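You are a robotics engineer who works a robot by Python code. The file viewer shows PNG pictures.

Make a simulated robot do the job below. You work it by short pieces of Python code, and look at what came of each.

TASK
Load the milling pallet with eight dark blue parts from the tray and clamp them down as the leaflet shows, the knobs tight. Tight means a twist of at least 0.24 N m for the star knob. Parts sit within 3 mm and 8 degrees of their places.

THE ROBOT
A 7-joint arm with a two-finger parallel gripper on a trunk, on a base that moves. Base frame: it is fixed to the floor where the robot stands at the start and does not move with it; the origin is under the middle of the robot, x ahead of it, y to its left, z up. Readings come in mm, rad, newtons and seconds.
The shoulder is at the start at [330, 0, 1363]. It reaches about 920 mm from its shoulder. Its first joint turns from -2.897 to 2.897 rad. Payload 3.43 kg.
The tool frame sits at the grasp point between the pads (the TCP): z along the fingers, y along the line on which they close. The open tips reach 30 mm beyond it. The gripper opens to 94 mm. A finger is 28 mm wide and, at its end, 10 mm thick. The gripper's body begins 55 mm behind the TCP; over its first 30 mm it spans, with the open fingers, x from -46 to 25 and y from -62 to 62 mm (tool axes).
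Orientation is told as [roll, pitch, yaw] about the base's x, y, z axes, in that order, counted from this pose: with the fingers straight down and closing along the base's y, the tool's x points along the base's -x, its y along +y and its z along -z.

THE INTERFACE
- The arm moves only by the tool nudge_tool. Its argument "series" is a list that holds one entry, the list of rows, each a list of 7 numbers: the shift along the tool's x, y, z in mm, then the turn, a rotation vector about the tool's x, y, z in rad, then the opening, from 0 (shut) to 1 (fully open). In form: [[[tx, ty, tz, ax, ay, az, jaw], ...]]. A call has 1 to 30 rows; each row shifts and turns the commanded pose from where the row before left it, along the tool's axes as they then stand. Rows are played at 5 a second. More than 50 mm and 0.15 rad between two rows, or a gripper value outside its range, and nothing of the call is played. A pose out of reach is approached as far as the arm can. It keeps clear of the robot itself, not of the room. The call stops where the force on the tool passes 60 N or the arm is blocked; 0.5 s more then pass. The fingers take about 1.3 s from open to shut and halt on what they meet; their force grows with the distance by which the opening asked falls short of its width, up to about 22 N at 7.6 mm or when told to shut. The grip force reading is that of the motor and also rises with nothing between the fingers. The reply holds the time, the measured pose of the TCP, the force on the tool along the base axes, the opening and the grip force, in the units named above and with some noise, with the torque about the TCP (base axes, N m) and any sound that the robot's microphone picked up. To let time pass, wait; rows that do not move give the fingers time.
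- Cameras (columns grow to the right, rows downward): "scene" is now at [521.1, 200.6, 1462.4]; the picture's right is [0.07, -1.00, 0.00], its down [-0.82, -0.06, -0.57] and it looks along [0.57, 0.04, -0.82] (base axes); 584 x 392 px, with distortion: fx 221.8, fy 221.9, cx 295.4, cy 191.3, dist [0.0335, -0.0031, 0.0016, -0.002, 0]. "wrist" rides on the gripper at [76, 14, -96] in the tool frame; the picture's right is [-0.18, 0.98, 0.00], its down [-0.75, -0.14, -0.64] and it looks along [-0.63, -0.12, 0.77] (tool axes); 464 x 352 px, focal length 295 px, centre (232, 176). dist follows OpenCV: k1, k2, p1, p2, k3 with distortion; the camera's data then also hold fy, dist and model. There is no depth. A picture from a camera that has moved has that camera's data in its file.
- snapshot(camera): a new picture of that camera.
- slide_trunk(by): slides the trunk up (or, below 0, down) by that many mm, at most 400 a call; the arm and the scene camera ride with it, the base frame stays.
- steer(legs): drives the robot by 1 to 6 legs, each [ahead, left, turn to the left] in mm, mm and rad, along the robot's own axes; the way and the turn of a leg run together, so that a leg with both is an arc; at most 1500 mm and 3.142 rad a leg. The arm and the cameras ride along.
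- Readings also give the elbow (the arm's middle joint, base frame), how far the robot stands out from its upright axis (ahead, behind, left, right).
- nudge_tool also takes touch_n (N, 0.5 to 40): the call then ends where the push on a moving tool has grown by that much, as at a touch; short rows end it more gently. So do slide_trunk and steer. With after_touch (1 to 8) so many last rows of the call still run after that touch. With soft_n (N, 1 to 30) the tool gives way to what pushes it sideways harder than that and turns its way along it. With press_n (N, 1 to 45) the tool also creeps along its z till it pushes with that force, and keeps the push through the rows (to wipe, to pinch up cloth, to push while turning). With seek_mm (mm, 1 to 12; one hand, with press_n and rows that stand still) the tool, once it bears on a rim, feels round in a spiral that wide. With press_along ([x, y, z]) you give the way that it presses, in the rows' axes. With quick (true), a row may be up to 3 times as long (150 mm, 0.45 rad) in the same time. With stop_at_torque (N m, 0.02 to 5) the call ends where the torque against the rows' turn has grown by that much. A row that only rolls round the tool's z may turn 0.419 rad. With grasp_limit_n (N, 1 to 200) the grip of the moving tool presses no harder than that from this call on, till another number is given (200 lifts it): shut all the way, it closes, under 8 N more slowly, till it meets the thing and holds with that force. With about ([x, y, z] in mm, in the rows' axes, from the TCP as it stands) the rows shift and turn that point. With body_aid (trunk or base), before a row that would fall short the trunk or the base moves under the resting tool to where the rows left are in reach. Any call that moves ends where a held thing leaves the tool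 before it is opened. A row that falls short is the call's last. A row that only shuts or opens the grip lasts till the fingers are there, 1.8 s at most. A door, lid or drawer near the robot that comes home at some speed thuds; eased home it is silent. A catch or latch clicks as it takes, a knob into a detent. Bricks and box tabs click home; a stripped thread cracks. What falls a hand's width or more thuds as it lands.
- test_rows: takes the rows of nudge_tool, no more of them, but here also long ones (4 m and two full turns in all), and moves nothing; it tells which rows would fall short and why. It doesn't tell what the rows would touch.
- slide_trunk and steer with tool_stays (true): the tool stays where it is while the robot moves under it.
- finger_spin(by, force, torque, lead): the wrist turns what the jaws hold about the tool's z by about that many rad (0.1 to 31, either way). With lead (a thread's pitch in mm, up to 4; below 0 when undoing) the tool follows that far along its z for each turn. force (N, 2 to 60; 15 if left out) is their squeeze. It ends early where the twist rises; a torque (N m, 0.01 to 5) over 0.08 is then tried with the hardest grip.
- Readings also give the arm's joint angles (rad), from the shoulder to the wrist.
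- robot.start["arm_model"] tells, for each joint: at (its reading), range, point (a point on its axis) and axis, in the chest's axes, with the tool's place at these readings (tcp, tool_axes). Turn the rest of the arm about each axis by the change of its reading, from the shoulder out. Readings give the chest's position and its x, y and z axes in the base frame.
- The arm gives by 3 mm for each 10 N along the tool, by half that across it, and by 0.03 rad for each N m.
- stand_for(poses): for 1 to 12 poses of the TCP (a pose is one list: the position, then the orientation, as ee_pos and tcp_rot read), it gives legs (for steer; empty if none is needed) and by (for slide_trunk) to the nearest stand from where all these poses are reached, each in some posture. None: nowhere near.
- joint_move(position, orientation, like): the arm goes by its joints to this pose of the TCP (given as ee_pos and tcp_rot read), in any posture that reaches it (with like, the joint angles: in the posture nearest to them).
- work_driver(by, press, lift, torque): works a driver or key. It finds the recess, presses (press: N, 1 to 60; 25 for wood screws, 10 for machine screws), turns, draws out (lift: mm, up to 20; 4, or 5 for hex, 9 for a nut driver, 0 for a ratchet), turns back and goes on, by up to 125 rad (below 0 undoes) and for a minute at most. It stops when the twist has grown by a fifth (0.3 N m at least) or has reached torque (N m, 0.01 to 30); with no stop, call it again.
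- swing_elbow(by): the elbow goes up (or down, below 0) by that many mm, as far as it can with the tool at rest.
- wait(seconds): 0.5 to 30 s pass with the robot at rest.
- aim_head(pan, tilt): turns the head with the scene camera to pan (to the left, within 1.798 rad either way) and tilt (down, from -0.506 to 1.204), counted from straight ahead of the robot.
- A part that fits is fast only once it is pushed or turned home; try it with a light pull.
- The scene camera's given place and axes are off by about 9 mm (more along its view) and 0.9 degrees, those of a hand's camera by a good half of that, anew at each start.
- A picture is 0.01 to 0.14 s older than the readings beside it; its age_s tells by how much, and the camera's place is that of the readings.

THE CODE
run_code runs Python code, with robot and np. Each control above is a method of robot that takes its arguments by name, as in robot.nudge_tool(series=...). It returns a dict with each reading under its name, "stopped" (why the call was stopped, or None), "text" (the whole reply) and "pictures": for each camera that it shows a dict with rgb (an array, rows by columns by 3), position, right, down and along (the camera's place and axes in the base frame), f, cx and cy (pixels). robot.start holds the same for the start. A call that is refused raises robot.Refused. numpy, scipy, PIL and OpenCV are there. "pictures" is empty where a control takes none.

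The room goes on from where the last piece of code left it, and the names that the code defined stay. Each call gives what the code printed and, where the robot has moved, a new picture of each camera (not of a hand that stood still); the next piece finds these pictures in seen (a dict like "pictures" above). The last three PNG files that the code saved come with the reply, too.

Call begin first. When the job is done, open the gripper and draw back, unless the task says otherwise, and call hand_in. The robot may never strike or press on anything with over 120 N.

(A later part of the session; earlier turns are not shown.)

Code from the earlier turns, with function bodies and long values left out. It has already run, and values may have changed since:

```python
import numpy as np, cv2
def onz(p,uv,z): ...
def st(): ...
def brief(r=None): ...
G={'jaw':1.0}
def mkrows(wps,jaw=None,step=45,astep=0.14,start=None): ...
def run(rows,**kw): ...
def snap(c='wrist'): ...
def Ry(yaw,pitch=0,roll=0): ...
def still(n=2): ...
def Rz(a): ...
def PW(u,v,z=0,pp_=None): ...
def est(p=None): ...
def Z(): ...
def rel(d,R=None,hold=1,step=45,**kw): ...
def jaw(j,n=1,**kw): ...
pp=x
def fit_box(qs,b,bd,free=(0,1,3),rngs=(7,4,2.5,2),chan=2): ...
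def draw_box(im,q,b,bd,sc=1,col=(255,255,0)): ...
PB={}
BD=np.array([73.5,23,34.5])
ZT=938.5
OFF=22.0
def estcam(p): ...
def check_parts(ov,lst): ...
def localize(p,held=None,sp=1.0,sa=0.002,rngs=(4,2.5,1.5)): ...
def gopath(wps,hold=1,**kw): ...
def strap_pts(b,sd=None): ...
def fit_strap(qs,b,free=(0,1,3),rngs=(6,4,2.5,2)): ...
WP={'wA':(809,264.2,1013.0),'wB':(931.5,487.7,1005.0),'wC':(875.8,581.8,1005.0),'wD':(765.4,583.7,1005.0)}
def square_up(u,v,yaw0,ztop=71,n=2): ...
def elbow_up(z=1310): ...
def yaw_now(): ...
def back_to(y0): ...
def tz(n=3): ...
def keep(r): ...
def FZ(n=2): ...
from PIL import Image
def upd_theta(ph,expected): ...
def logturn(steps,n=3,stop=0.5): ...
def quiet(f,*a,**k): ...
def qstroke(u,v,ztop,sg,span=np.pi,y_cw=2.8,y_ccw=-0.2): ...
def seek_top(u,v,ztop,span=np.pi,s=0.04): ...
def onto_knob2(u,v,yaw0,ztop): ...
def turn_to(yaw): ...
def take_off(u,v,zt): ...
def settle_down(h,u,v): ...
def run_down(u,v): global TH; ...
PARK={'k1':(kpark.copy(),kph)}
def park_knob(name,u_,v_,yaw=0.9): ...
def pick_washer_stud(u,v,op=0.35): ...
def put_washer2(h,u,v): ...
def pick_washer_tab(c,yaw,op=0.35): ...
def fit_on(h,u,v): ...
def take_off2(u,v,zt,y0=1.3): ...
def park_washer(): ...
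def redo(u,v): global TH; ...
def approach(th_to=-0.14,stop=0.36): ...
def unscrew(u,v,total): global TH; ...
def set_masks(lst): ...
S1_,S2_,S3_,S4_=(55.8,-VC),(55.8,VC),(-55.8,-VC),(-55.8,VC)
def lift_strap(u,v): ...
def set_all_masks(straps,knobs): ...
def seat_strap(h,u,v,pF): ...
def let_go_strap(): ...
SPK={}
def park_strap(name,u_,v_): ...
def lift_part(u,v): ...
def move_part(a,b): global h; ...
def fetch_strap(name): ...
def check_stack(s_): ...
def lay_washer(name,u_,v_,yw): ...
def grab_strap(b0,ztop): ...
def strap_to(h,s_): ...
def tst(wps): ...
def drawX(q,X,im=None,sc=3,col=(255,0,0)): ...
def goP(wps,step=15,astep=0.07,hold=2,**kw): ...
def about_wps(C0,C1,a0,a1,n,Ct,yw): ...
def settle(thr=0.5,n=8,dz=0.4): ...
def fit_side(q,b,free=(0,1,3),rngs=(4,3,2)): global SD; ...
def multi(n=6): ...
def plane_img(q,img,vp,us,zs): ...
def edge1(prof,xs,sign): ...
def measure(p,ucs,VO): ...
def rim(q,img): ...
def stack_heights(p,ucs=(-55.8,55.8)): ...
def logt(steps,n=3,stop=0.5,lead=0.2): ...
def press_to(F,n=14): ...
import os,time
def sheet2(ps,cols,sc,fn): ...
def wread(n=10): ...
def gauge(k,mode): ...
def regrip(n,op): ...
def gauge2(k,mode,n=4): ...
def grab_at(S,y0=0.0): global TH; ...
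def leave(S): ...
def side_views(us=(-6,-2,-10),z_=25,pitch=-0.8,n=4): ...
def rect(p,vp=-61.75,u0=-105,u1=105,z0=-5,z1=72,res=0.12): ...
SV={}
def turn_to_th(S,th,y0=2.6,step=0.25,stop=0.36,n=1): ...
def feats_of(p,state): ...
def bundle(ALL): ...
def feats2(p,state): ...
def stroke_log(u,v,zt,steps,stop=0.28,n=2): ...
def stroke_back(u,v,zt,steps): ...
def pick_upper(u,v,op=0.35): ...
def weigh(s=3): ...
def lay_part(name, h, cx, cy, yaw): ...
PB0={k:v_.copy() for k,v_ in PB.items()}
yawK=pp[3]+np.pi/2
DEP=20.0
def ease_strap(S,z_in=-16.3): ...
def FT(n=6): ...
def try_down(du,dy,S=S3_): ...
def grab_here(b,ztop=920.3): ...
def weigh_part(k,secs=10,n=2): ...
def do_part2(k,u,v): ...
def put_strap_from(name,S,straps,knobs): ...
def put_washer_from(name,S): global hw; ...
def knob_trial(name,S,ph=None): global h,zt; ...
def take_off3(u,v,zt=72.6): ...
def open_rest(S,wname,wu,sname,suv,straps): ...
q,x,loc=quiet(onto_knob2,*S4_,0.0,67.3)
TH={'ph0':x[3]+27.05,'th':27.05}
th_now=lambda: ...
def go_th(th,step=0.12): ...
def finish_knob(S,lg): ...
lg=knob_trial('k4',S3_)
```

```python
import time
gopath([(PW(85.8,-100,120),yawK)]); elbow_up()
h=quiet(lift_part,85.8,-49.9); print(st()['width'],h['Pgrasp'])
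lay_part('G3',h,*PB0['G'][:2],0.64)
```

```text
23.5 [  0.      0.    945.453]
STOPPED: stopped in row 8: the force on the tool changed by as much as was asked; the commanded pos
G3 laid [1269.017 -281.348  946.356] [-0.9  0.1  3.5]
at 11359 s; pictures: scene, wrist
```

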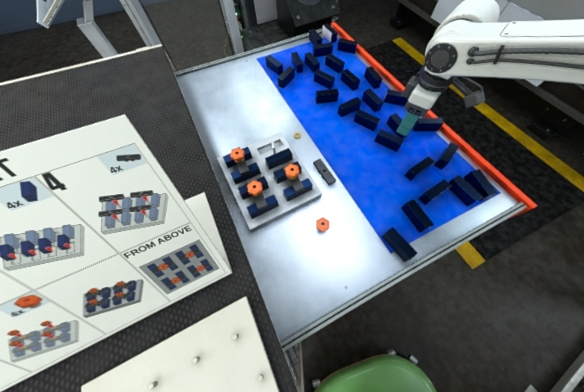

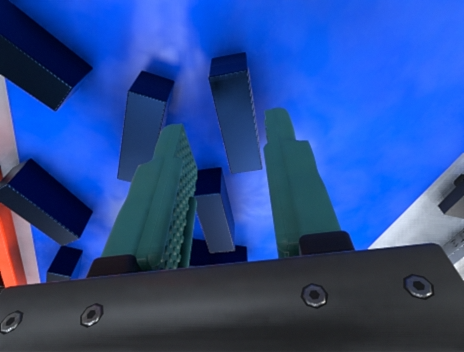

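```python
gopath([(PW(25.9,-100,120),yawK)]); elbow_up()
h=quiet(lift_part,25.9,-49.9); print(st()['width'],h['Pgrasp'],st()['robot x, y, heading'])
zc=PW(0,0,118)[2]
for d in [0,10,20,30]:
    c=PB0['K'][:2]+d*np.array([-1,0.]); Pg=np.r_[c,0]+OFF*Ry(3.06)[:,0]
    print(d,end=' '); tst([(np.r_[Pg[:2],zc],Ry(2.5)),(np.r_[Pg[:2],zc],Ry(3.06)),(np.r_[Pg[:2],945],Ry(3.06))])
print(WP, OFF)
```

```text
23.7 [  0.      0.    946.285] [413.3, -58.5, -0.004]
0 4 would fall short: row 4 (row 4: the arm is stretched; short by 82.0 mm and 0.0 rad; the last pose is in reach with the trunk moved by -100.0 mm; with body_aid the robot looks for a place from which the rows are in reach)
10 4 would fall short: row 4 (row 4: the arm is stretched; short by 41.0 mm and 0.0 rad; the last pose is in reach with the trunk moved by -50.0 mm; with body_aid the robot looks for a place from which the rows are in reach)
20 4 every row is in reach
30 4 every row is in reach
{'wA': (809, 264.2, 1013.0), 'wB': (931.5, 487.7, 1005.0), 'wC': (875.8, 581.8, 1005.0), 'wD': (765.4, 583.7, 1005.0), 'wp': (np.float64(1101.7398713444118), np.float64(-72.02259291340346), np.float64(904.2)), 'w1': (np.float64(1328.848255796837), np.float64(-40.40922004989836), np.float64(904.2)), 'w2': (np.float64(1387.5024185880504), np.float64(-29.648972495701138), np.float64(904.2))} 22.0
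at 11372 s; pictures: scene, wrist
```

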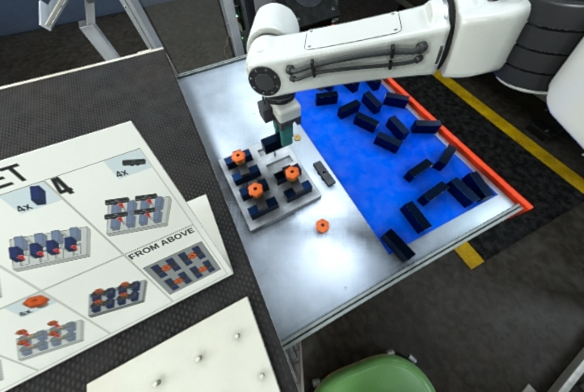

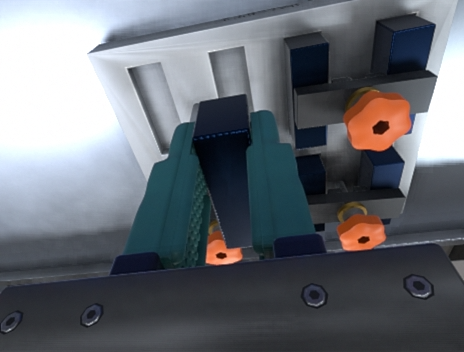

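```python
s=snap('scene'); print(s.keys())
def pjs(s,X):
    Rm=np.array([s['right'],s['down'],s['along']],float); Xc=(np.array(X,float)-np.array(s['position']))@Rm.T
    K=np.array([[221.8,0,295.4],[0,221.9,191.3],[0,0,1]]); U,_=cv2.projectPoints(Xc.reshape(-1,1,3),np.zeros(3),np.zeros(3),K,np.array([0.0335,-0.0031,0.0016,-0.002,0])); return U[:,0]
def outl(c,yaw,z=904):
    return [np.r_[c[:2],z]+Rz(yaw)@np.array([a*36.7,b*11.5,0]) for a,b in [(-1,-1),(1,-1),(1,1),(-1,1)]]
im=cv2.resize(s['rgb'],None,fx=3,fy=3,interpolation=cv2.INTER_CUBIC)
for c,yw,col in [(PB0['K'][:2]+[-22,0],-0.08,(255,0,0)),(PB['N'][:2],0.135,(0,255,0)),(np.array([970,-153]),0.29,(0,255,0)),(PB['J'][:2],PB['J'][3],(255,255,0))]:
    U=pjs(s,outl(c,yw)); cv2.polylines(im,[((U+.5)*3).astype(np.int32)],True,col,1)
Image.fromarray(im[0:900,550:1700]).save('a.png')
```

```text
dict_keys(['position', 'right', 'down', 'along', 'f', 'cx', 'cy', 'fy', 'dist', 'model', 'age_s', 'rgb', 'P', 'R', 'base', 'cam', 'w'])
at 11372 s; pictures: a.png
```

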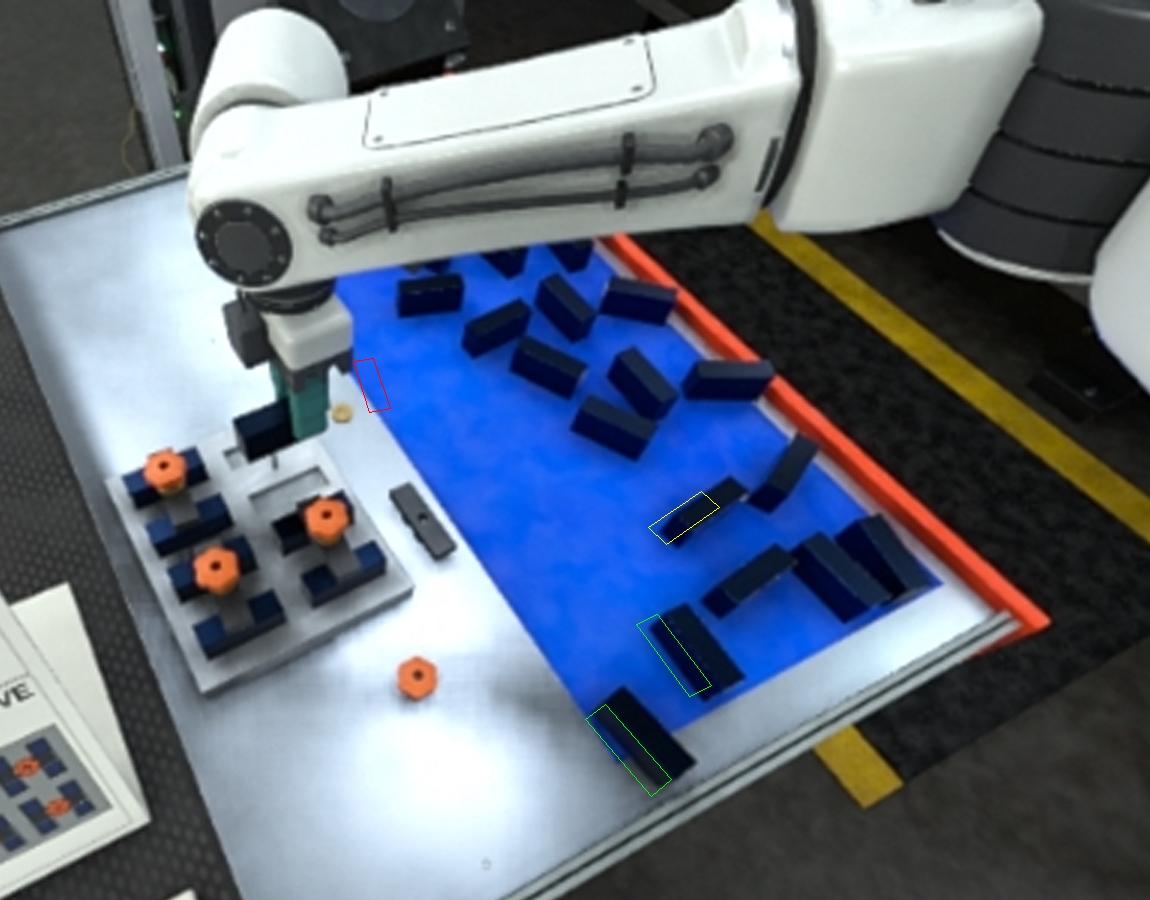

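```python
c=np.array([1405.,-92.]); Pg=np.r_[c,0]+OFF*Ry(3.06)[:,0]
tst([(np.r_[Pg[:2],zc],Ry(2.5)),(np.r_[Pg[:2],zc],Ry(3.06)),(np.r_[Pg[:2],942],Ry(3.06))])
lay_part('K3',h,*c,3.06)
```

```text
4 every row is in reach
STOPPED: stopped in row 7: the force on the tool changed by as much as was asked; the commanded pos
K3 laid [1406.453  -92.102  946.882] [-0.9 -0.8  3.8]
at 11388 s; pictures: scene, wrist
```

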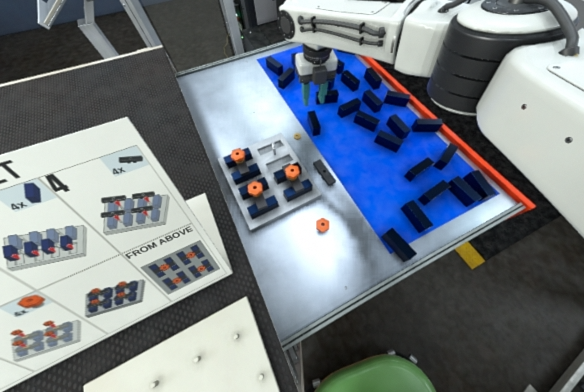

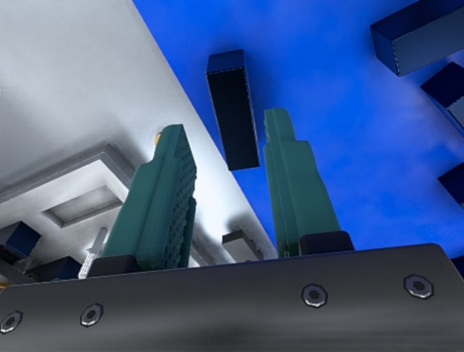

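```python
gopath([((1300,-150,1045),2.0),((1150,-200,1045),1.0)],hold=0); elbow_up()
im,ok=do_part2('N',85.8,-49.9); print(ok)
Image.fromarray(im).save('a.png')
```

```text
part N [1032.811 -231.045  938.5      0.138] 32 0.22 corr [3.072 0.554] 0.0046844471423990175
grip 23.7 21.6 [0.3, -0.9, 0.9] [1011.596 -234.275  949.161]
t 11403.3 pos [1011.4, -234.6, 1037.9] rot [0.002, 0.003, 0.143] F [-0.8, 0.5, -1.1] T [0.01, 0.03, 0.03] w 23.7 g 22.0 q [1.723, 1.337, -1.953, 2.55, 1.127, -1.56, 0.73] elb [723.7, -421.3, 1263.0]
in hand [ 20.308   0.091 -11.411   0.008] 10 0.17
 high [ 1.55  -0.674 71.215] 65 0.14 [-0.068  1.81   0.367]
 low [ 0.74  -1.921  6.19 ] -0.0032 44 0.38 [ 0.345  1.962 -0.459]
 low [-0.119  0.485  3.792] -0.0025 42 0.34 [-0.046  1.817  0.106]
STOPPED: stopped in row 4: the force on the tool changed by as much as was asked; the commanded pos
 end [ 0.528 -0.073 -0.686] -0.0016 41 0.32 [-1.2, 0.0, -2.0]
NOTE: the tool went since the first touch: [0.2, 0.2, -0.1]
 seek [ 0.628 -0.165 -9.185] -0.003 37 0.35 [-2.5, -1.6, 5.6] [ 0.162  0.75  -0.393] head pan, tilt: [-0.3, 1.1]
True
at 11432 s; pictures: scene, wrist, a.png
```

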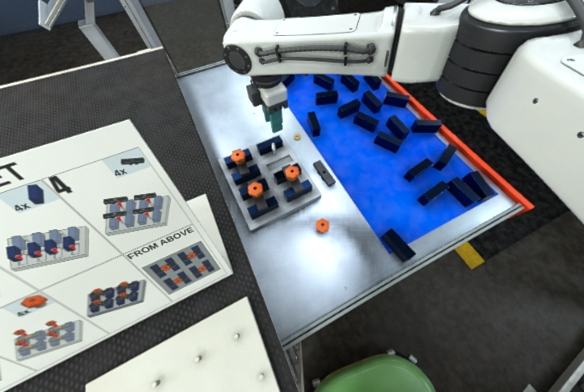

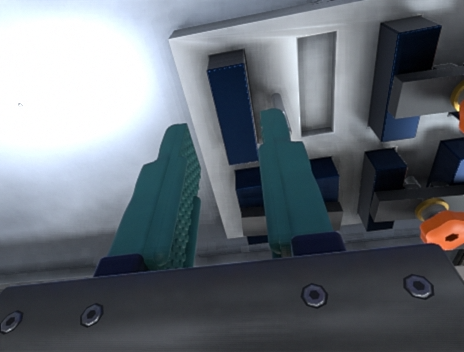

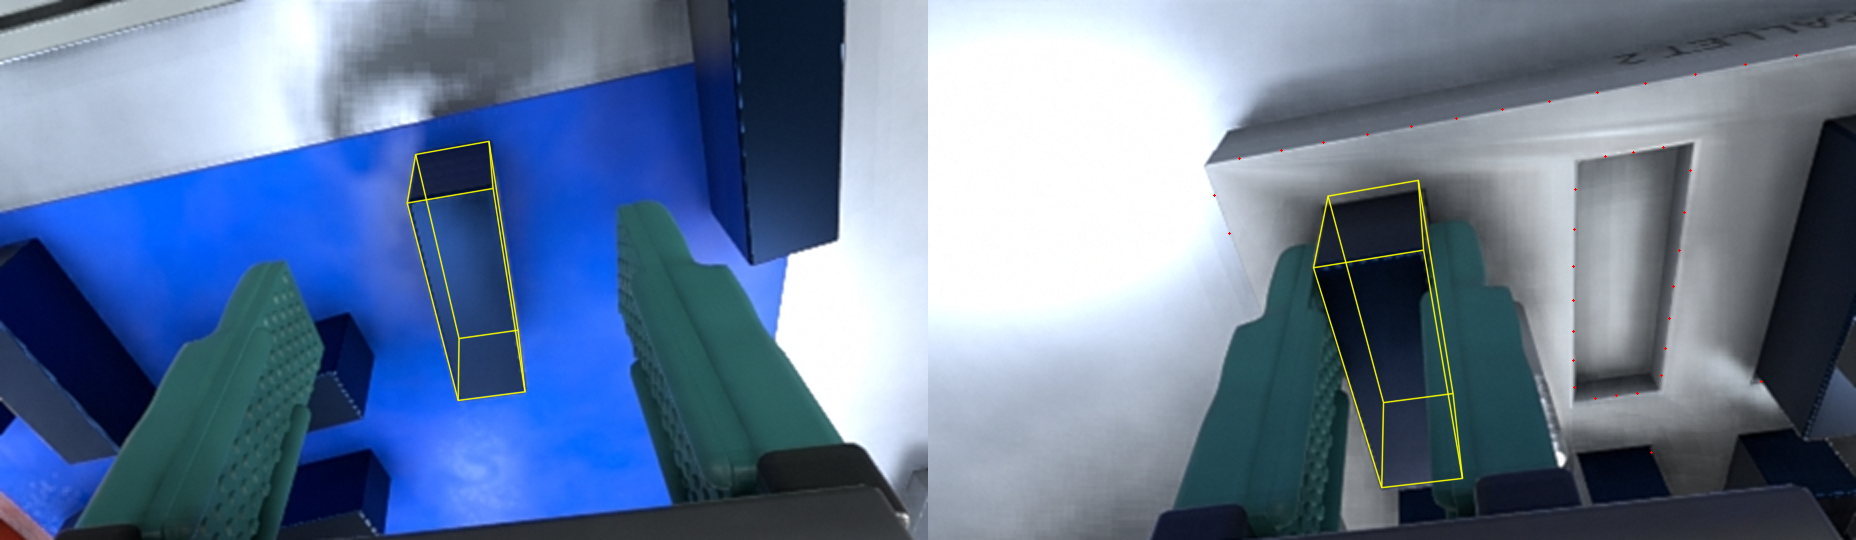

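```python
G['jaw']=0.8
gopath([(PW(60,-120,125),yawK),((1100,-150,1045),0.9),((960,-156,1030),0.29)],hold=2); elbow_up()
q=estcam(snap())
im=cv2.resize(q['rgb'],None,fx=3,fy=3,interpolation=cv2.INTER_CUBIC); draw_box(im,q,np.r_[970,-153,ZT,0.29],BD,3)
Image.fromarray(im).save('a.png')
```

```text
Traceback (most recent call last):
  File "code343", line 2, in <module>
    gopath([(PW(60,-120,125),yawK),((1100,-150,1045),0.9),((960,-156,1030),0.29)],hold=2); elbow_up()
    ~~~~~~^^^^^^^^^^^^^^^^^^^^^^^^^^^^^^^^^^^^^^^^^^^^^^^^^^^^^^^^^^^^^^^^^^^^^^^^^^^^^^^
  File "code63", line 14, in gopath
    if 'every' not in t: raise RuntimeError(t)
                         ^^^^^^^^^^^^^^^^^^^^^
RuntimeError: would fall short: row 17, 18, 19, 20 (row 17: joint 4, 6 at its end (1 is at the shoulder); short by 19.0 mm and 0.07 rad; another posture of the arm reaches the last pose; with body_aid the robot looks for a place from which the rows are in reach)
at 11432 s; pictures: scene, wrist
```

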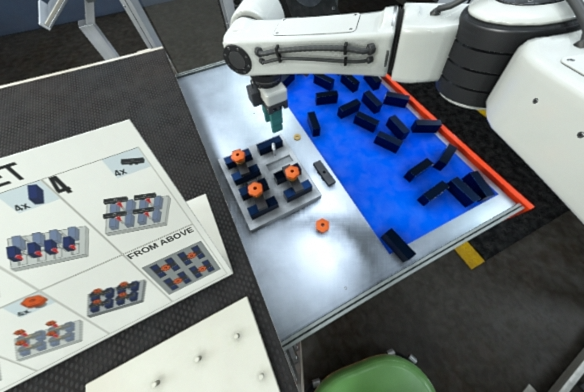

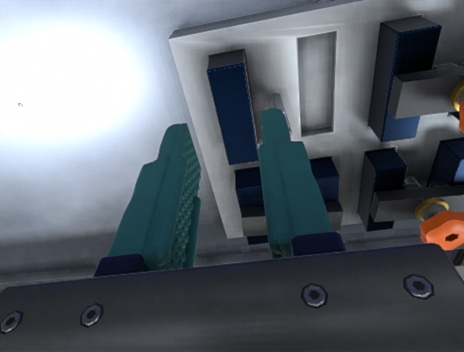

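```python
G['jaw']=0.8
gopath([(PW(60,-120,125),yawK),((1100,-150,1045),0.9),((1030,-150,1030),0.29)],hold=2); elbow_up()
for P_,y_ in [((949,-159,990),0.29),((949,-159,948),0.29),((991,-147,990),3.43),((991,-147,948),3.43),((991,-147,1040),3.43)]:
    print(P_,y_,end=' '); tst([(np.array([1030,-150,1000.]),Ry((0.29+y_)/2)),(np.array(P_,float),Ry(y_))])
q=estcam(snap())
im=cv2.resize(q['rgb'],None,fx=3,fy=3,interpolation=cv2.INTER_CUBIC); draw_box(im,q,np.r_[970,-153,ZT,0.29],BD,3)
Image.fromarray(im).save('a.png')
```

```text
Traceback (most recent call last):
  File "code344", line 2, in <module>
    gopath([(PW(60,-120,125),yawK),((1100,-150,1045),0.9),((1030,-150,1030),0.29)],hold=2); elbow_up()
    ~~~~~~^^^^^^^^^^^^^^^^^^^^^^^^^^^^^^^^^^^^^^^^^^^^^^^^^^^^^^^^^^^^^^^^^^^^^^^^^^^^^^^^
  File "code63", line 14, in gopath
    if 'every' not in t: raise RuntimeError(t)
                         ^^^^^^^^^^^^^^^^^^^^^
RuntimeError: would fall short: row 20 (row 20: joint 4, 6 at its end (1 is at the shoulder); short by 4.0 mm and 0.017 rad; another posture of the arm reaches the last pose; with body_aid the robot looks for a place from which the rows are in reach)
at 11432 s; pictures: scene, wrist
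```

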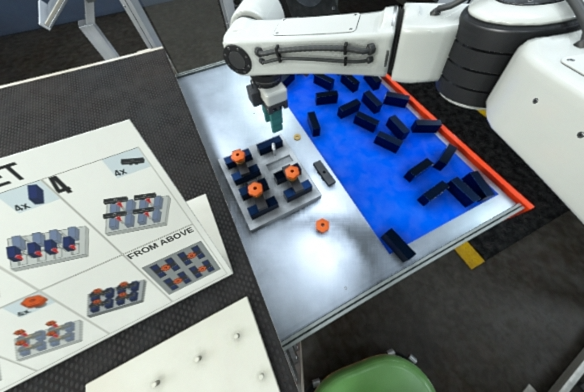

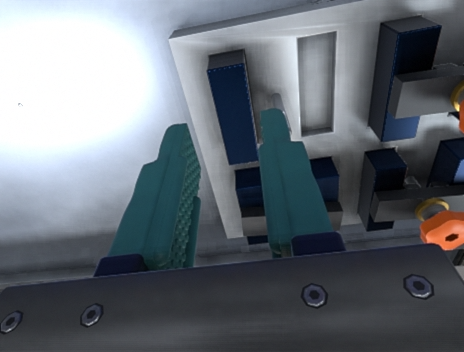

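```python
G['jaw']=0.8
gopath([(PW(60,-120,125),yawK),((1130,-190,1045),0.9),((1040,-190,1005),0.29)],hold=2); elbow_up()
for P_,y_ in [((949,-159,990),0.29),((949,-159,948),0.29),((991,-147,990),3.43),((991,-147,948),3.43),((991,-147,1040),3.43)]:
    print(P_,y_,end=' '); tst([(np.array([1030,-170,1000.]),Ry((0.29+y_)/2)),(np.array(P_,float),Ry(y_))])
q=estcam(snap())
im=cv2.resize(q['rgb'],None,fx=3,fy=3,interpolation=cv2.INTER_CUBIC); draw_box(im,q,np.r_[970,-153,ZT,0.29],BD,3)
Image.fromarray(im).save('a.png'); brief()
```

```text
(949, -159, 990) 0.29 2 would fall short: row 2 (row 2: joint 4, 6 at its end (1 is at the shoulder); short by 52.0 mm and 0.0 rad; another posture of the arm reaches the last pose; with body_aid the robot looks for a place from which the rows are in reach)
(949, -159, 948) 0.29 2 every row is in reach
(991, -147, 990) 3.43 6 would fall short: row 6 (row 6: joint 4, 6 at its end (1 is at the shoulder); short by 11.0 mm and 0.332 rad; another posture of the arm reaches the last pose; with body_aid the robot looks for a place from which the rows are in reach)
(991, -147, 948) 3.43 6 every row is in reach
(991, -147, 1040) 3.43 6 would fall short: row 5, 6 (row 5: joint 3, 4 at its end (1 is at the shoulder); short by 21.0 mm and 0.506 rad; another posture of the arm reaches the last pose; with body_aid the robot looks for a place from which the rows are in reach)
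t 11437.0 pos [1040.1, -191.6, 1005.5] rot [0.0, -0.001, 0.292] F [0.3, -0.5, 0.1] T [-0.02, -0.04, 0.0] w 75.4 g 0.1 q [1.48, 1.464, -2.126, 2.482, 1.054, -1.33, 0.798] elb [810.5, -426.4, 1306.2]
at 11437 s; pictures: scene, wrist, a.png
```

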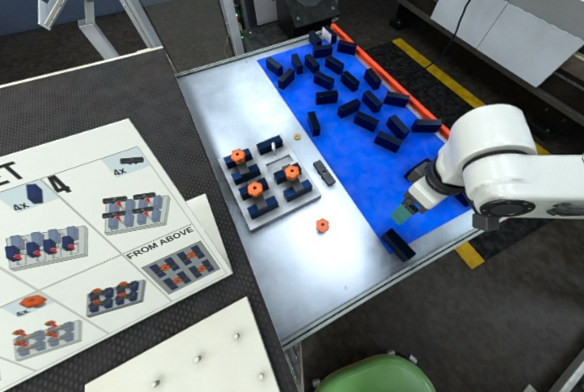

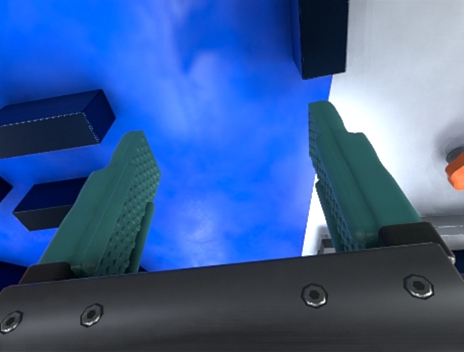

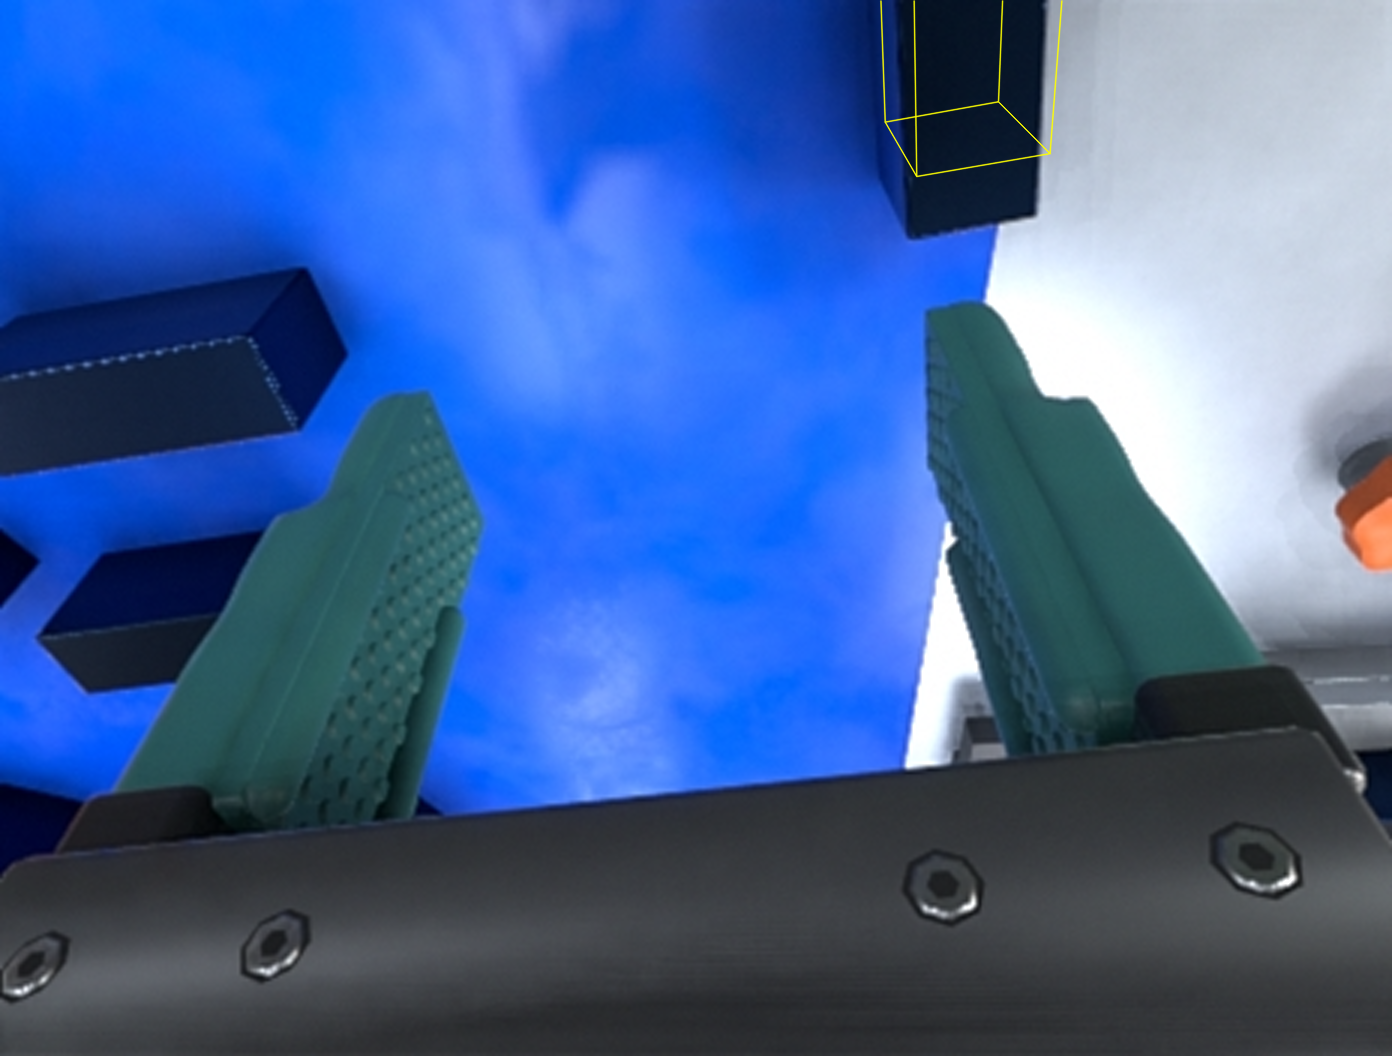

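```python
s0=st(); print({k:v for k,v in s0.items() if 'chest' in k or 'trunk' in k})
r=robot.slide_trunk(by=100); print(r['stopped']); keep(r) if False else None
still(2); s1=st(); print({k:v for k,v in s1.items() if 'chest' in k or 'trunk' in k}); brief(); print(est()[0])
P1=onz(q,np.array([[906/3-.5,238/3-.5],[1036/3-.5,215/3-.5]]),ZT); print(P1, np.linalg.norm(P1[0]-P1[1]))
e=P1.mean(0); yP=0.29; cP=e[:2]-36.7*np.array([np.cos(yP),np.sin(yP)]); print(cP)
for P_,y_ in [((955,-159,1040),0.29),((955,-159,990),0.29),((955,-159,948),0.29)]:
    print(P_,y_,end=' '); tst([(np.array(P_,float),Ry(y_))])
```

```text
{'trunk travel left (down, up)': [-561.0, 49.0], 'chest position': [746.5, -62.6, 1364.8], 'chest axes': [[1.0, -0.0051, -0.0001], [0.0051, 1.0, 0.0], [0.0001, 0.0, 1.0]]}
None
{'trunk travel left (down, up)': [-610.0, 0.0], 'chest position': [744.8, -62.1, 1413.7], 'chest axes': [[1.0, -0.0051, -0.0001], [0.0051, 1.0, 0.0001], [0.0001, -0.0001, 1.0]]}
t 11438.7 pos [1042.6, -191.5, 1053.9] rot [0.002, -0.003, 0.292] F [0.8, 1.0, -0.1] T [0.02, 0.01, -0.01] w 75.4 g 0.1 q [1.48, 1.468, -2.122, 2.482, 1.058, -1.328, 0.796] elb [808.4, -425.2, 1356.0]
[1041.403 -190.572 1054.129]
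[[1019.585 -152.436  938.5  ]
 [1012.585 -130.045  938.5  ]] 23.45912280877752
[ 980.917 -151.735]
(955, -159, 1040) 0.29 1 would fall short: row 1 (row 1: joint 4, 6 at its end (1 is at the shoulder); short by 48.0 mm and 0.0 rad; another posture of the arm reaches the last pose; with body_aid the robot looks for a place from which the rows are in reach)
(955, -159, 990) 0.29 1 every row is in reach
(955, -159, 948) 0.29 1 every row is in reach
at 11439 s; pictures: scene, wrist
```

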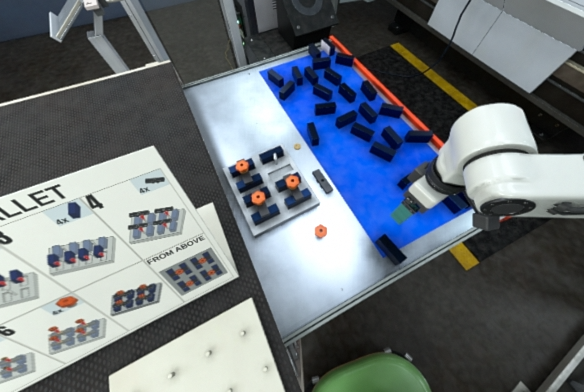

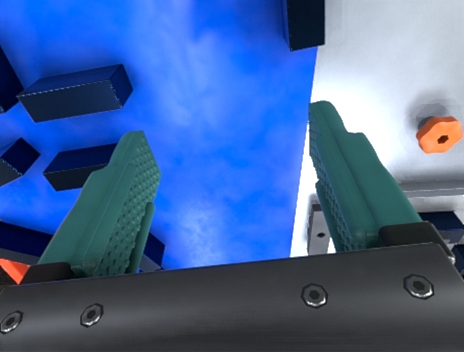

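```python
b=np.r_[cP,ZT,0.29]; Pg=np.r_[b[:2],0]+OFF*Ry(0.29)[:,0]
gopath([((1030,-170,1000),0.29),((Pg[0],Pg[1],ZT+52),0.29)],hold=3)
q=estcam(snap()); x,n,m=fit_box([q],b,BD,rngs=(8,6,4,2.5,2)); b=x[:4]
im=cv2.resize(q['rgb'][:270],None,fx=3,fy=3,interpolation=cv2.INTER_CUBIC); draw_box(im,q,b,BD,3); Image.fromarray(im).save('a.png')
print(b,n,m); brief()
```

```text
[ 981.582 -152.292  938.5      0.308] 31 0.4207242633065969
t 11440.6 pos [959.8, -158.6, 989.5] rot [0.002, -0.003, 0.292] F [1.0, 0.4, -0.7] T [0.01, 0.0, 0.01] w 75.4 g 0.0 q [1.585, 1.346, -2.47, 2.562, 0.672, -1.335, 0.901] elb [762.5, -417.4, 1301.5]
at 11441 s; pictures: scene, wrist, a.png
```

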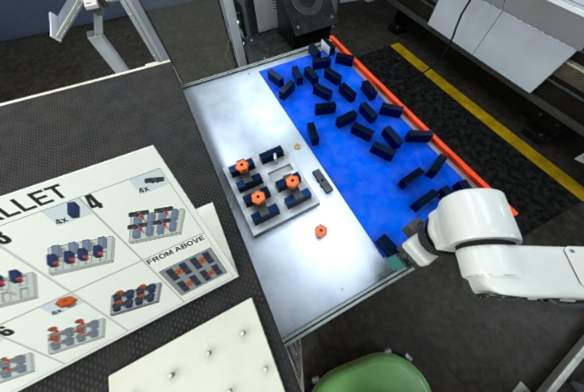

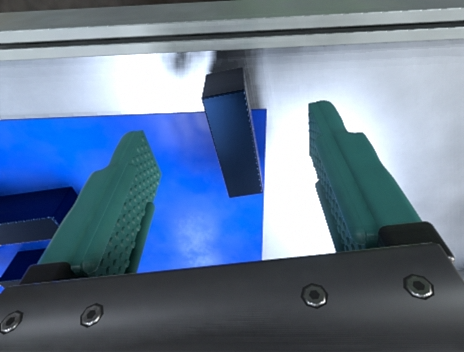

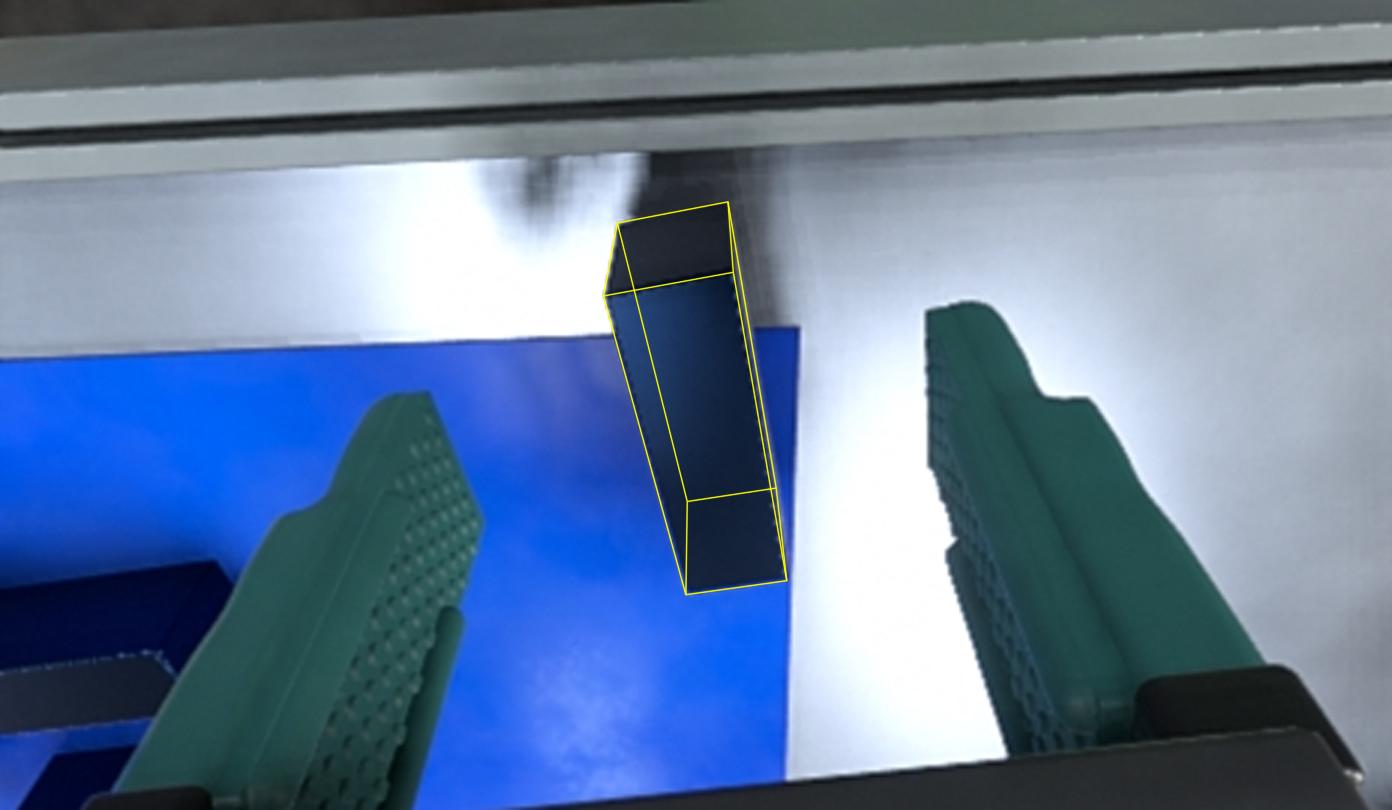

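```python
yw=b[3]; Pg=np.r_[b[:2],0]+OFF*Ry(yw)[:,0]; Pg[2]=q['P'][2]; G['jaw']=0.39
run(mkrows([(Pg,Ry(yw))],start=(q['P'],q['R']))+[Z()]*4)
r=rel([0,0,(ZT-DEP+30)-Pg[2]],hold=0,step=10,touch_n=4); assert not r.get('stopped')
jaw(0.0); still(2); h={'Pgrasp':est()[0]}; print(st()['width'],h['Pgrasp']); assert 22.3<st()['width']<24.8
rel([0,0,20],step=10,hold=0)
gopath([((1060,-165,985),0.3),((1130,-165,1000),0.3)],hold=1); assert st()['width']>22
h['Pgrasp'][2]=946.0
lay_part('P',h,1170,-160,0.3)
r=robot.slide_trunk(by=-49); still(2); print(r['stopped'],st()['chest position']); brief()
```

```text
23.6 [ 959.217 -158.956  948.248]
STOPPED: stopped in row 6: the force on the tool changed by as much as was asked; the commanded pos
P laid [1169.666 -161.274  948.787] [0.  0.1 3.1]
None [746.0, -63.5, 1365.0]
t 11461.7 pos [1151.8, -167.2, 970.2] rot [0.006, 0.0, 0.305] F [-0.2, -0.1, -0.2] T [0.02, -0.02, -0.03] w 36.7 g 0.0 q [1.208, 1.347, -2.012, 2.133, 1.141, -1.33, 0.717] elb [902.5, -387.6, 1266.2]
at 11462 s; pictures: scene, wrist
```

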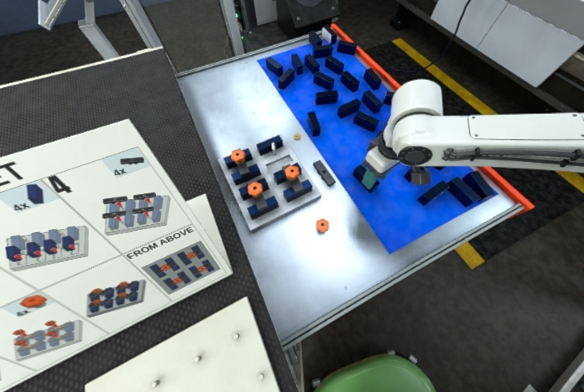

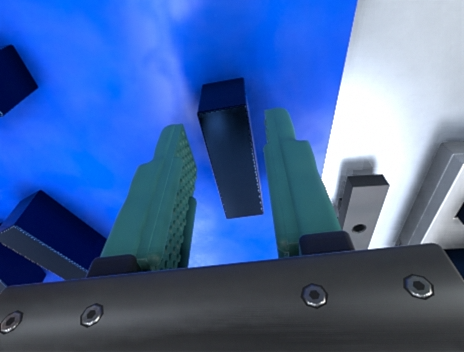

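```python
im,ok=do_part2('P',25.9,-49.9); print(ok)
G['jaw']=0.9
gopath([(PW(50,-60,135),pp[3]+0.8),(PW(30,-55,125),pp[3])],hold=3); elbow_up()
q=estcam(snap()); loc=localize(snap(),sp=1.5)
im2=cv2.resize(q['rgb'][:270],None,fx=3,fy=3,interpolation=cv2.INTER_CUBIC)
Image.fromarray(im2).save('a.png')
```

```text
part P [1171.18  -160.556  938.5      0.307] 32 0.28 corr [-1.036  0.029] 0.011640503063943097
grip 23.5 22.0 [-0.2, 0.0, 0.7] [1148.794 -167.221  947.543]
t 11470.5 pos [1149.8, -167.2, 1036.6] rot [0.004, -0.002, 0.31] F [-0.4, -0.1, -1.9] T [-0.03, 0.05, 0.0] w 23.5 g 22.2 q [1.227, 1.443, -1.885, 2.231, 1.276, -1.401, 0.733] elb [901.8, -396.9, 1304.6]
in hand [23.451  0.437 -9.793  0.008] 12 0.36
 high [ 0.404  2.235 75.606] 66 0.26 [ 0.244  0.694 -1.419]
 low [-0.541 -0.816  6.439] 0.0012 39 0.12 [-0.166  0.776 -1.528]
 low [-0.654  0.556  4.281] 0.0014 40 0.1 [-0.444  0.718 -0.682]
 low [-0.231  0.392  3.297] 0.0011 40 0.12 [-0.565  0.944 -0.882]
STOPPED: stopped in row 4: the force on the tool changed by as much as was asked; the commanded pos
 end [-1.097 -0.255  1.142] 0.0031 37 0.07 [-0.8, -0.4, -1.8]
NOTE: the tool went since the first touch: [-0.2, -0.5, -8.6]
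STOPPED: stopped in row 5: it sank and bears again, or is held from two sides; the commanded pose i
 seek [-0.251 -0.148 -9.31 ] 0.0 30 0.09 [-0.4, -0.1, -1.6] [ 0.302  0.96  -0.539] stopped in row 5: it sank and bears again, or is held from two sides; the commanded pose is now the measured one
True
at 11489 s; pictures: scene, wrist, a.png
```

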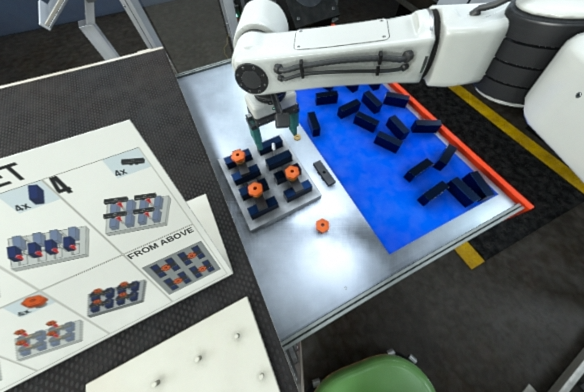

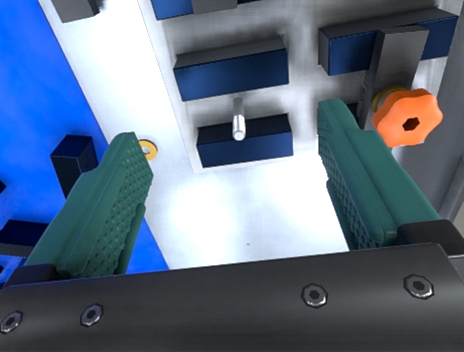

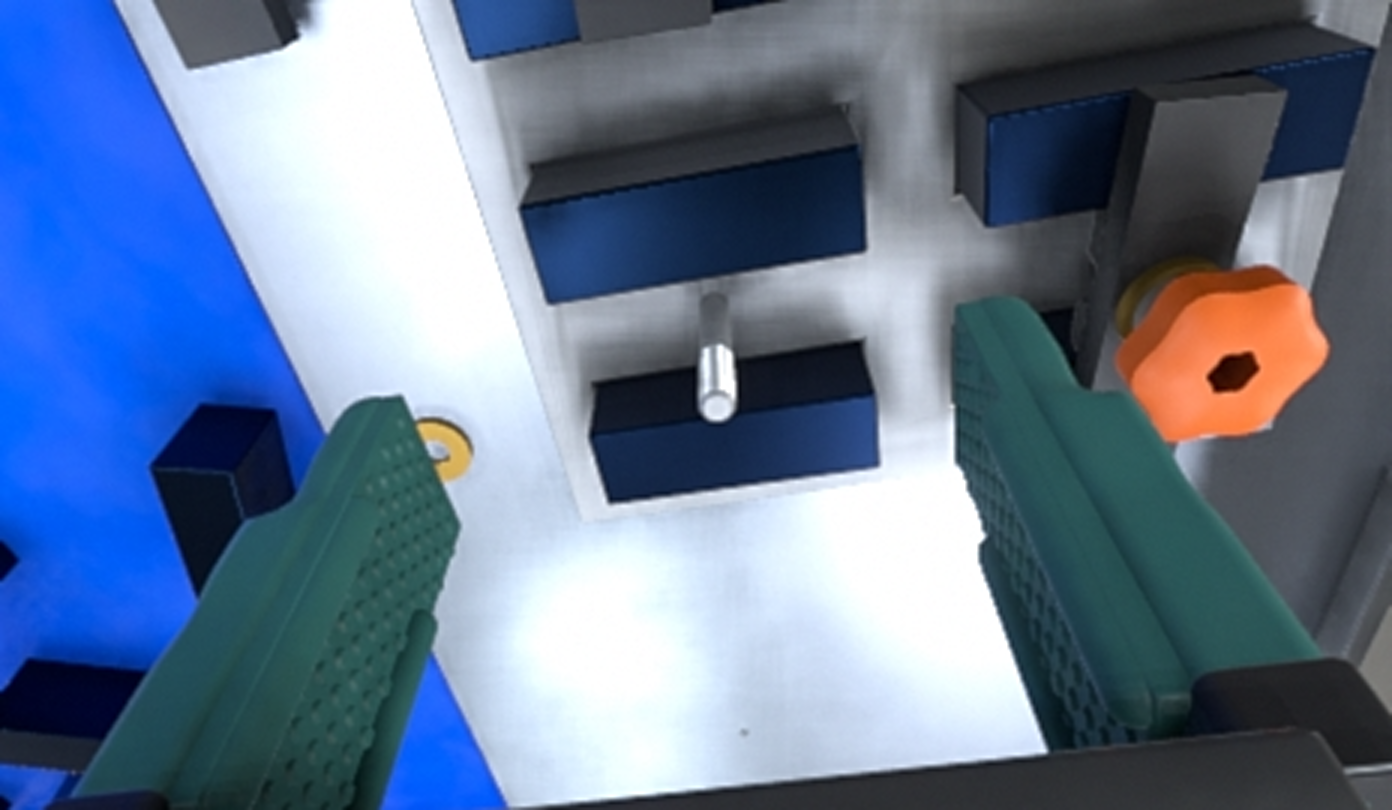

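```python
print(loc.keys() if isinstance(loc,dict) else type(loc))
qq=loc if isinstance(loc,dict) and 'rgb' in loc else q
im2=cv2.resize(qq['rgb'][:270],None,fx=4,fy=4,interpolation=cv2.INTER_CUBIC)
for u_ in (25.9,85.8): draw_box(im2,qq,np.r_[PW(u_,-49.9,25.5),pp[3]+np.pi/2],BD,4)
Image.fromarray(im2[:800,500:1400]).save('a.png')
check_parts([qq],[(25.9,-49.9),(85.8,-49.9)])
```

```text
dict_keys(['position', 'right', 'down', 'along', 'f', 'cx', 'cy', 'age_s', 'rgb', 'P', 'R', 'base', 'cam', 'w', 'raw', 'U', 'n', 'm', 'dx', 'da'])
(25.9, -49.9) [ 0.018  0.081 26.187] -0.0027 23 0.14
(85.8, -49.9) [-0.593  0.224 26.511] -0.0088 21 0.09
at 11489 s; pictures: a.png
```

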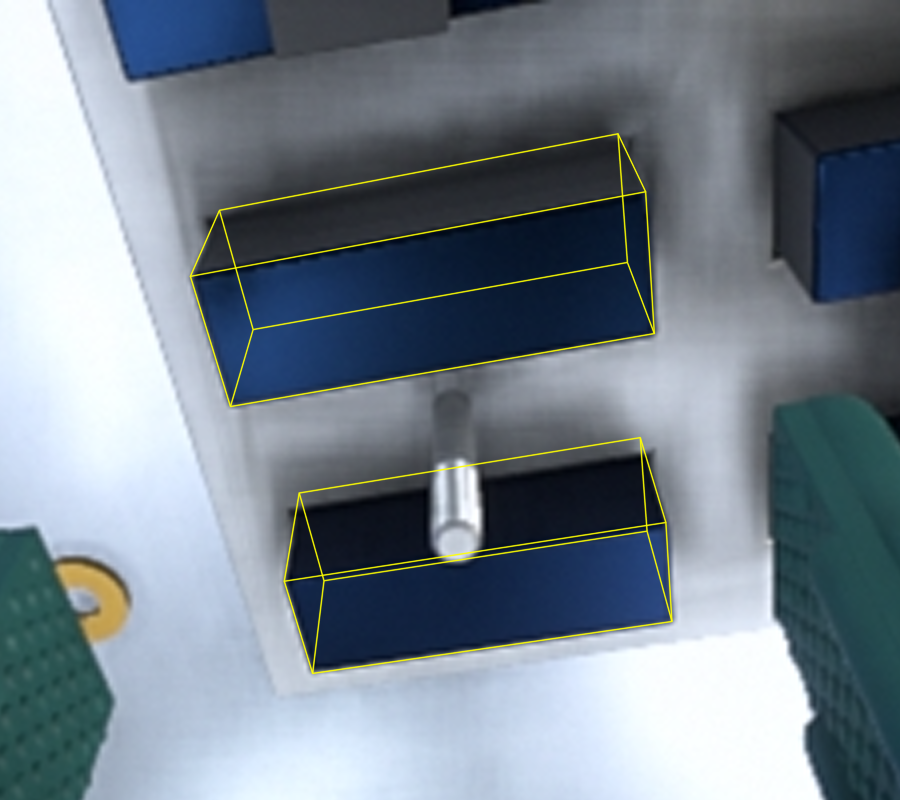

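```python
ALL=[S1_,S2_,S3_,S4_]
put_strap_from('s1',S1_,ALL,[S2_,S3_,S4_]); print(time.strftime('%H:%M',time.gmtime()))
put_washer_from('w2',S1_); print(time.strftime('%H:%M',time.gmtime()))
```

```text
[1054.484  -95.236  920.3      0.202] 0 nan
Traceback (most recent call last):
  File "code351", line 2, in <module>
    put_strap_from('s1',S1_,ALL,[S2_,S3_,S4_]); print(time.strftime('%H:%M',time.gmtime()))
    ~~~~~~~~~~~~~~^^^^^^^^^^^^^^^^^^^^^^^^^^^^
  File "code315", line 4, in put_strap_from
    q=estcam(snap()); b,n,m=fit_strap([q],np.r_[c[:2],920.3,pp[3]],rngs=(3.5,2.5,2)); print(b,n,m); assert n>22 and np.abs(b[:2]-c[:2]).max()<4
                                                                                                           ^^^^^^^^^^^^^^^^^^^^^^^^^^^^^^^^^^^^
AssertionError
at 11492 s; pictures: scene, wrist
```

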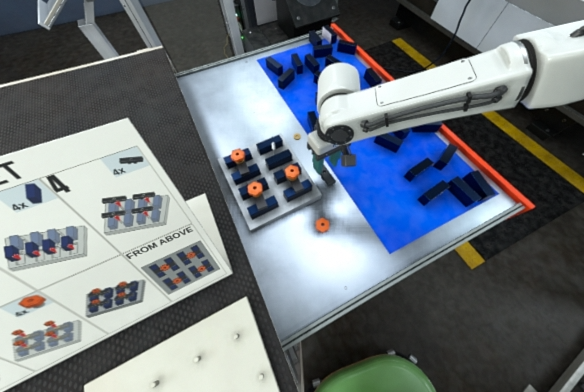

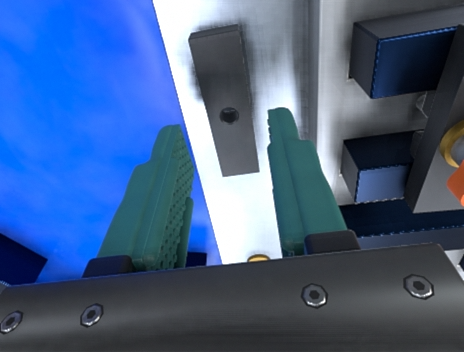

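```python
c=SPK['s1']; print(c); q=estcam(snap())
b0=np.r_[c[:2],920.3,pp[3]]; X,N_=strap_pts(b0)
im=drawX(q,X,sc=4)
for rg in [(2.5,2,2),(2,2),(5,3,2)]:
    try: print(fit_strap([q],b0,rngs=rg))
    except Exception as e: print(e)
Image.fromarray(im[:900,500:1400]).save('a.png')
```

```text
[1230.688  -59.989  936.155]
(array([1053.426,  -95.454,  920.3  ,    0.202]), 0, np.float64(nan))
(array([1053.426,  -95.454,  920.3  ,    0.202]), 0, np.float64(nan))
(array([1227.727,  -60.099,  920.3  ,    0.208]), 32, np.float64(0.10296183257747366))
at 11492 s; pictures: a.png
```

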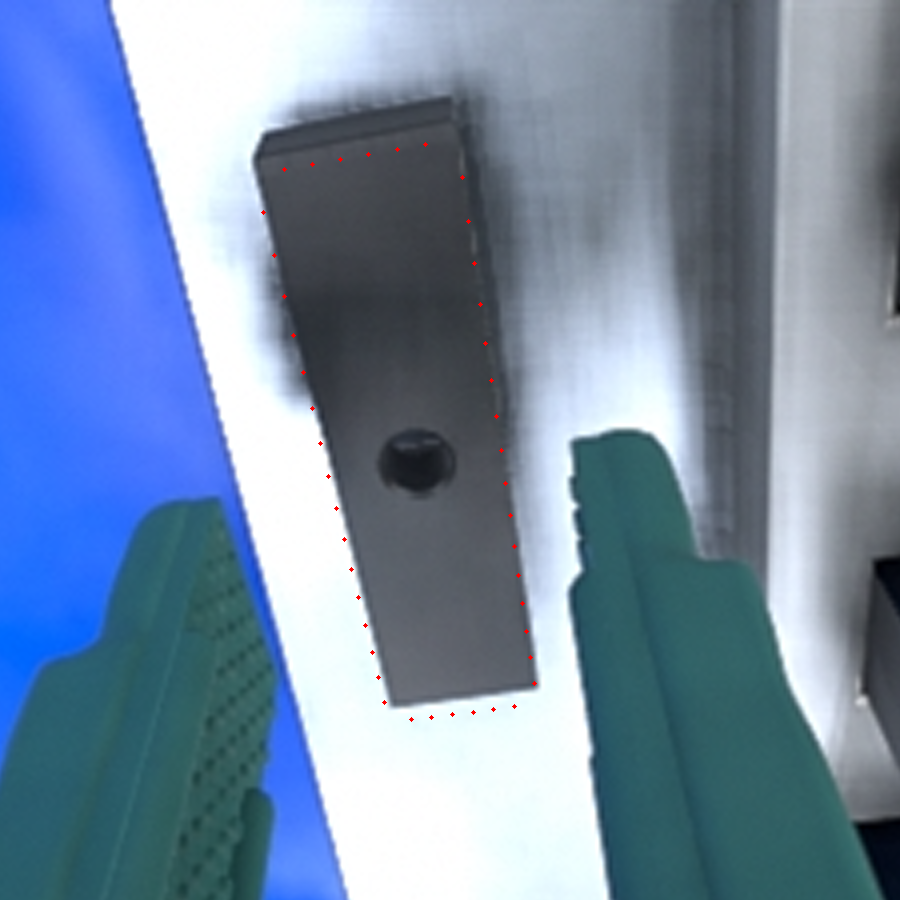

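```python
SPK['s1']=np.array([1227.7,-60.1,936.2])
put_strap_from('s1',S1_,ALL,[S2_,S3_,S4_])
```

```text
[1228.61   -60.82   920.3      0.208] 35 0.12392120357955967
[1228.607  -60.228  920.3      0.208] 42 0.16 [  1.524   0.775 -19.397]
in hand [  0.392   0.394 -15.461   0.004] 16 0.23
STOPPED: stopped in row 9: the force on the tool changed by as much as was asked; the commanded pos
STOPPED: stopped in row 8: the force on the tool changed by as much as was asked; the commanded pos
strap [ 0.285  0.338 38.253]
at 11524 s; pictures: scene, wrist
```

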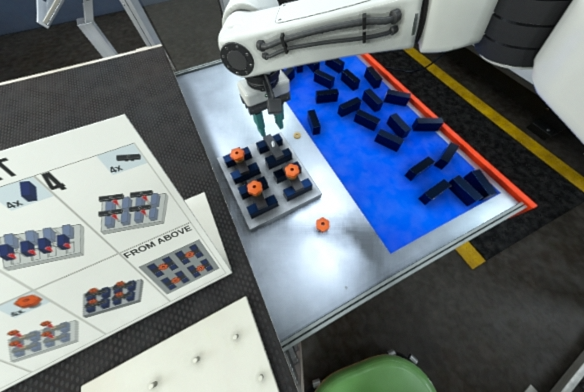

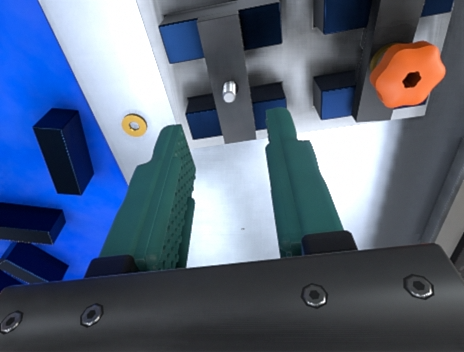

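```python
put_washer_from('w2',S1_)
```

```text
STOPPED: stopped in row 9: the force on the tool changed by as much as was asked; the commanded pos
STOPPED: stopped in row 11: the force on the tool changed by as much as was asked; the commanded po
washer True
at 11550 s; pictures: scene, wrist, a.png
```

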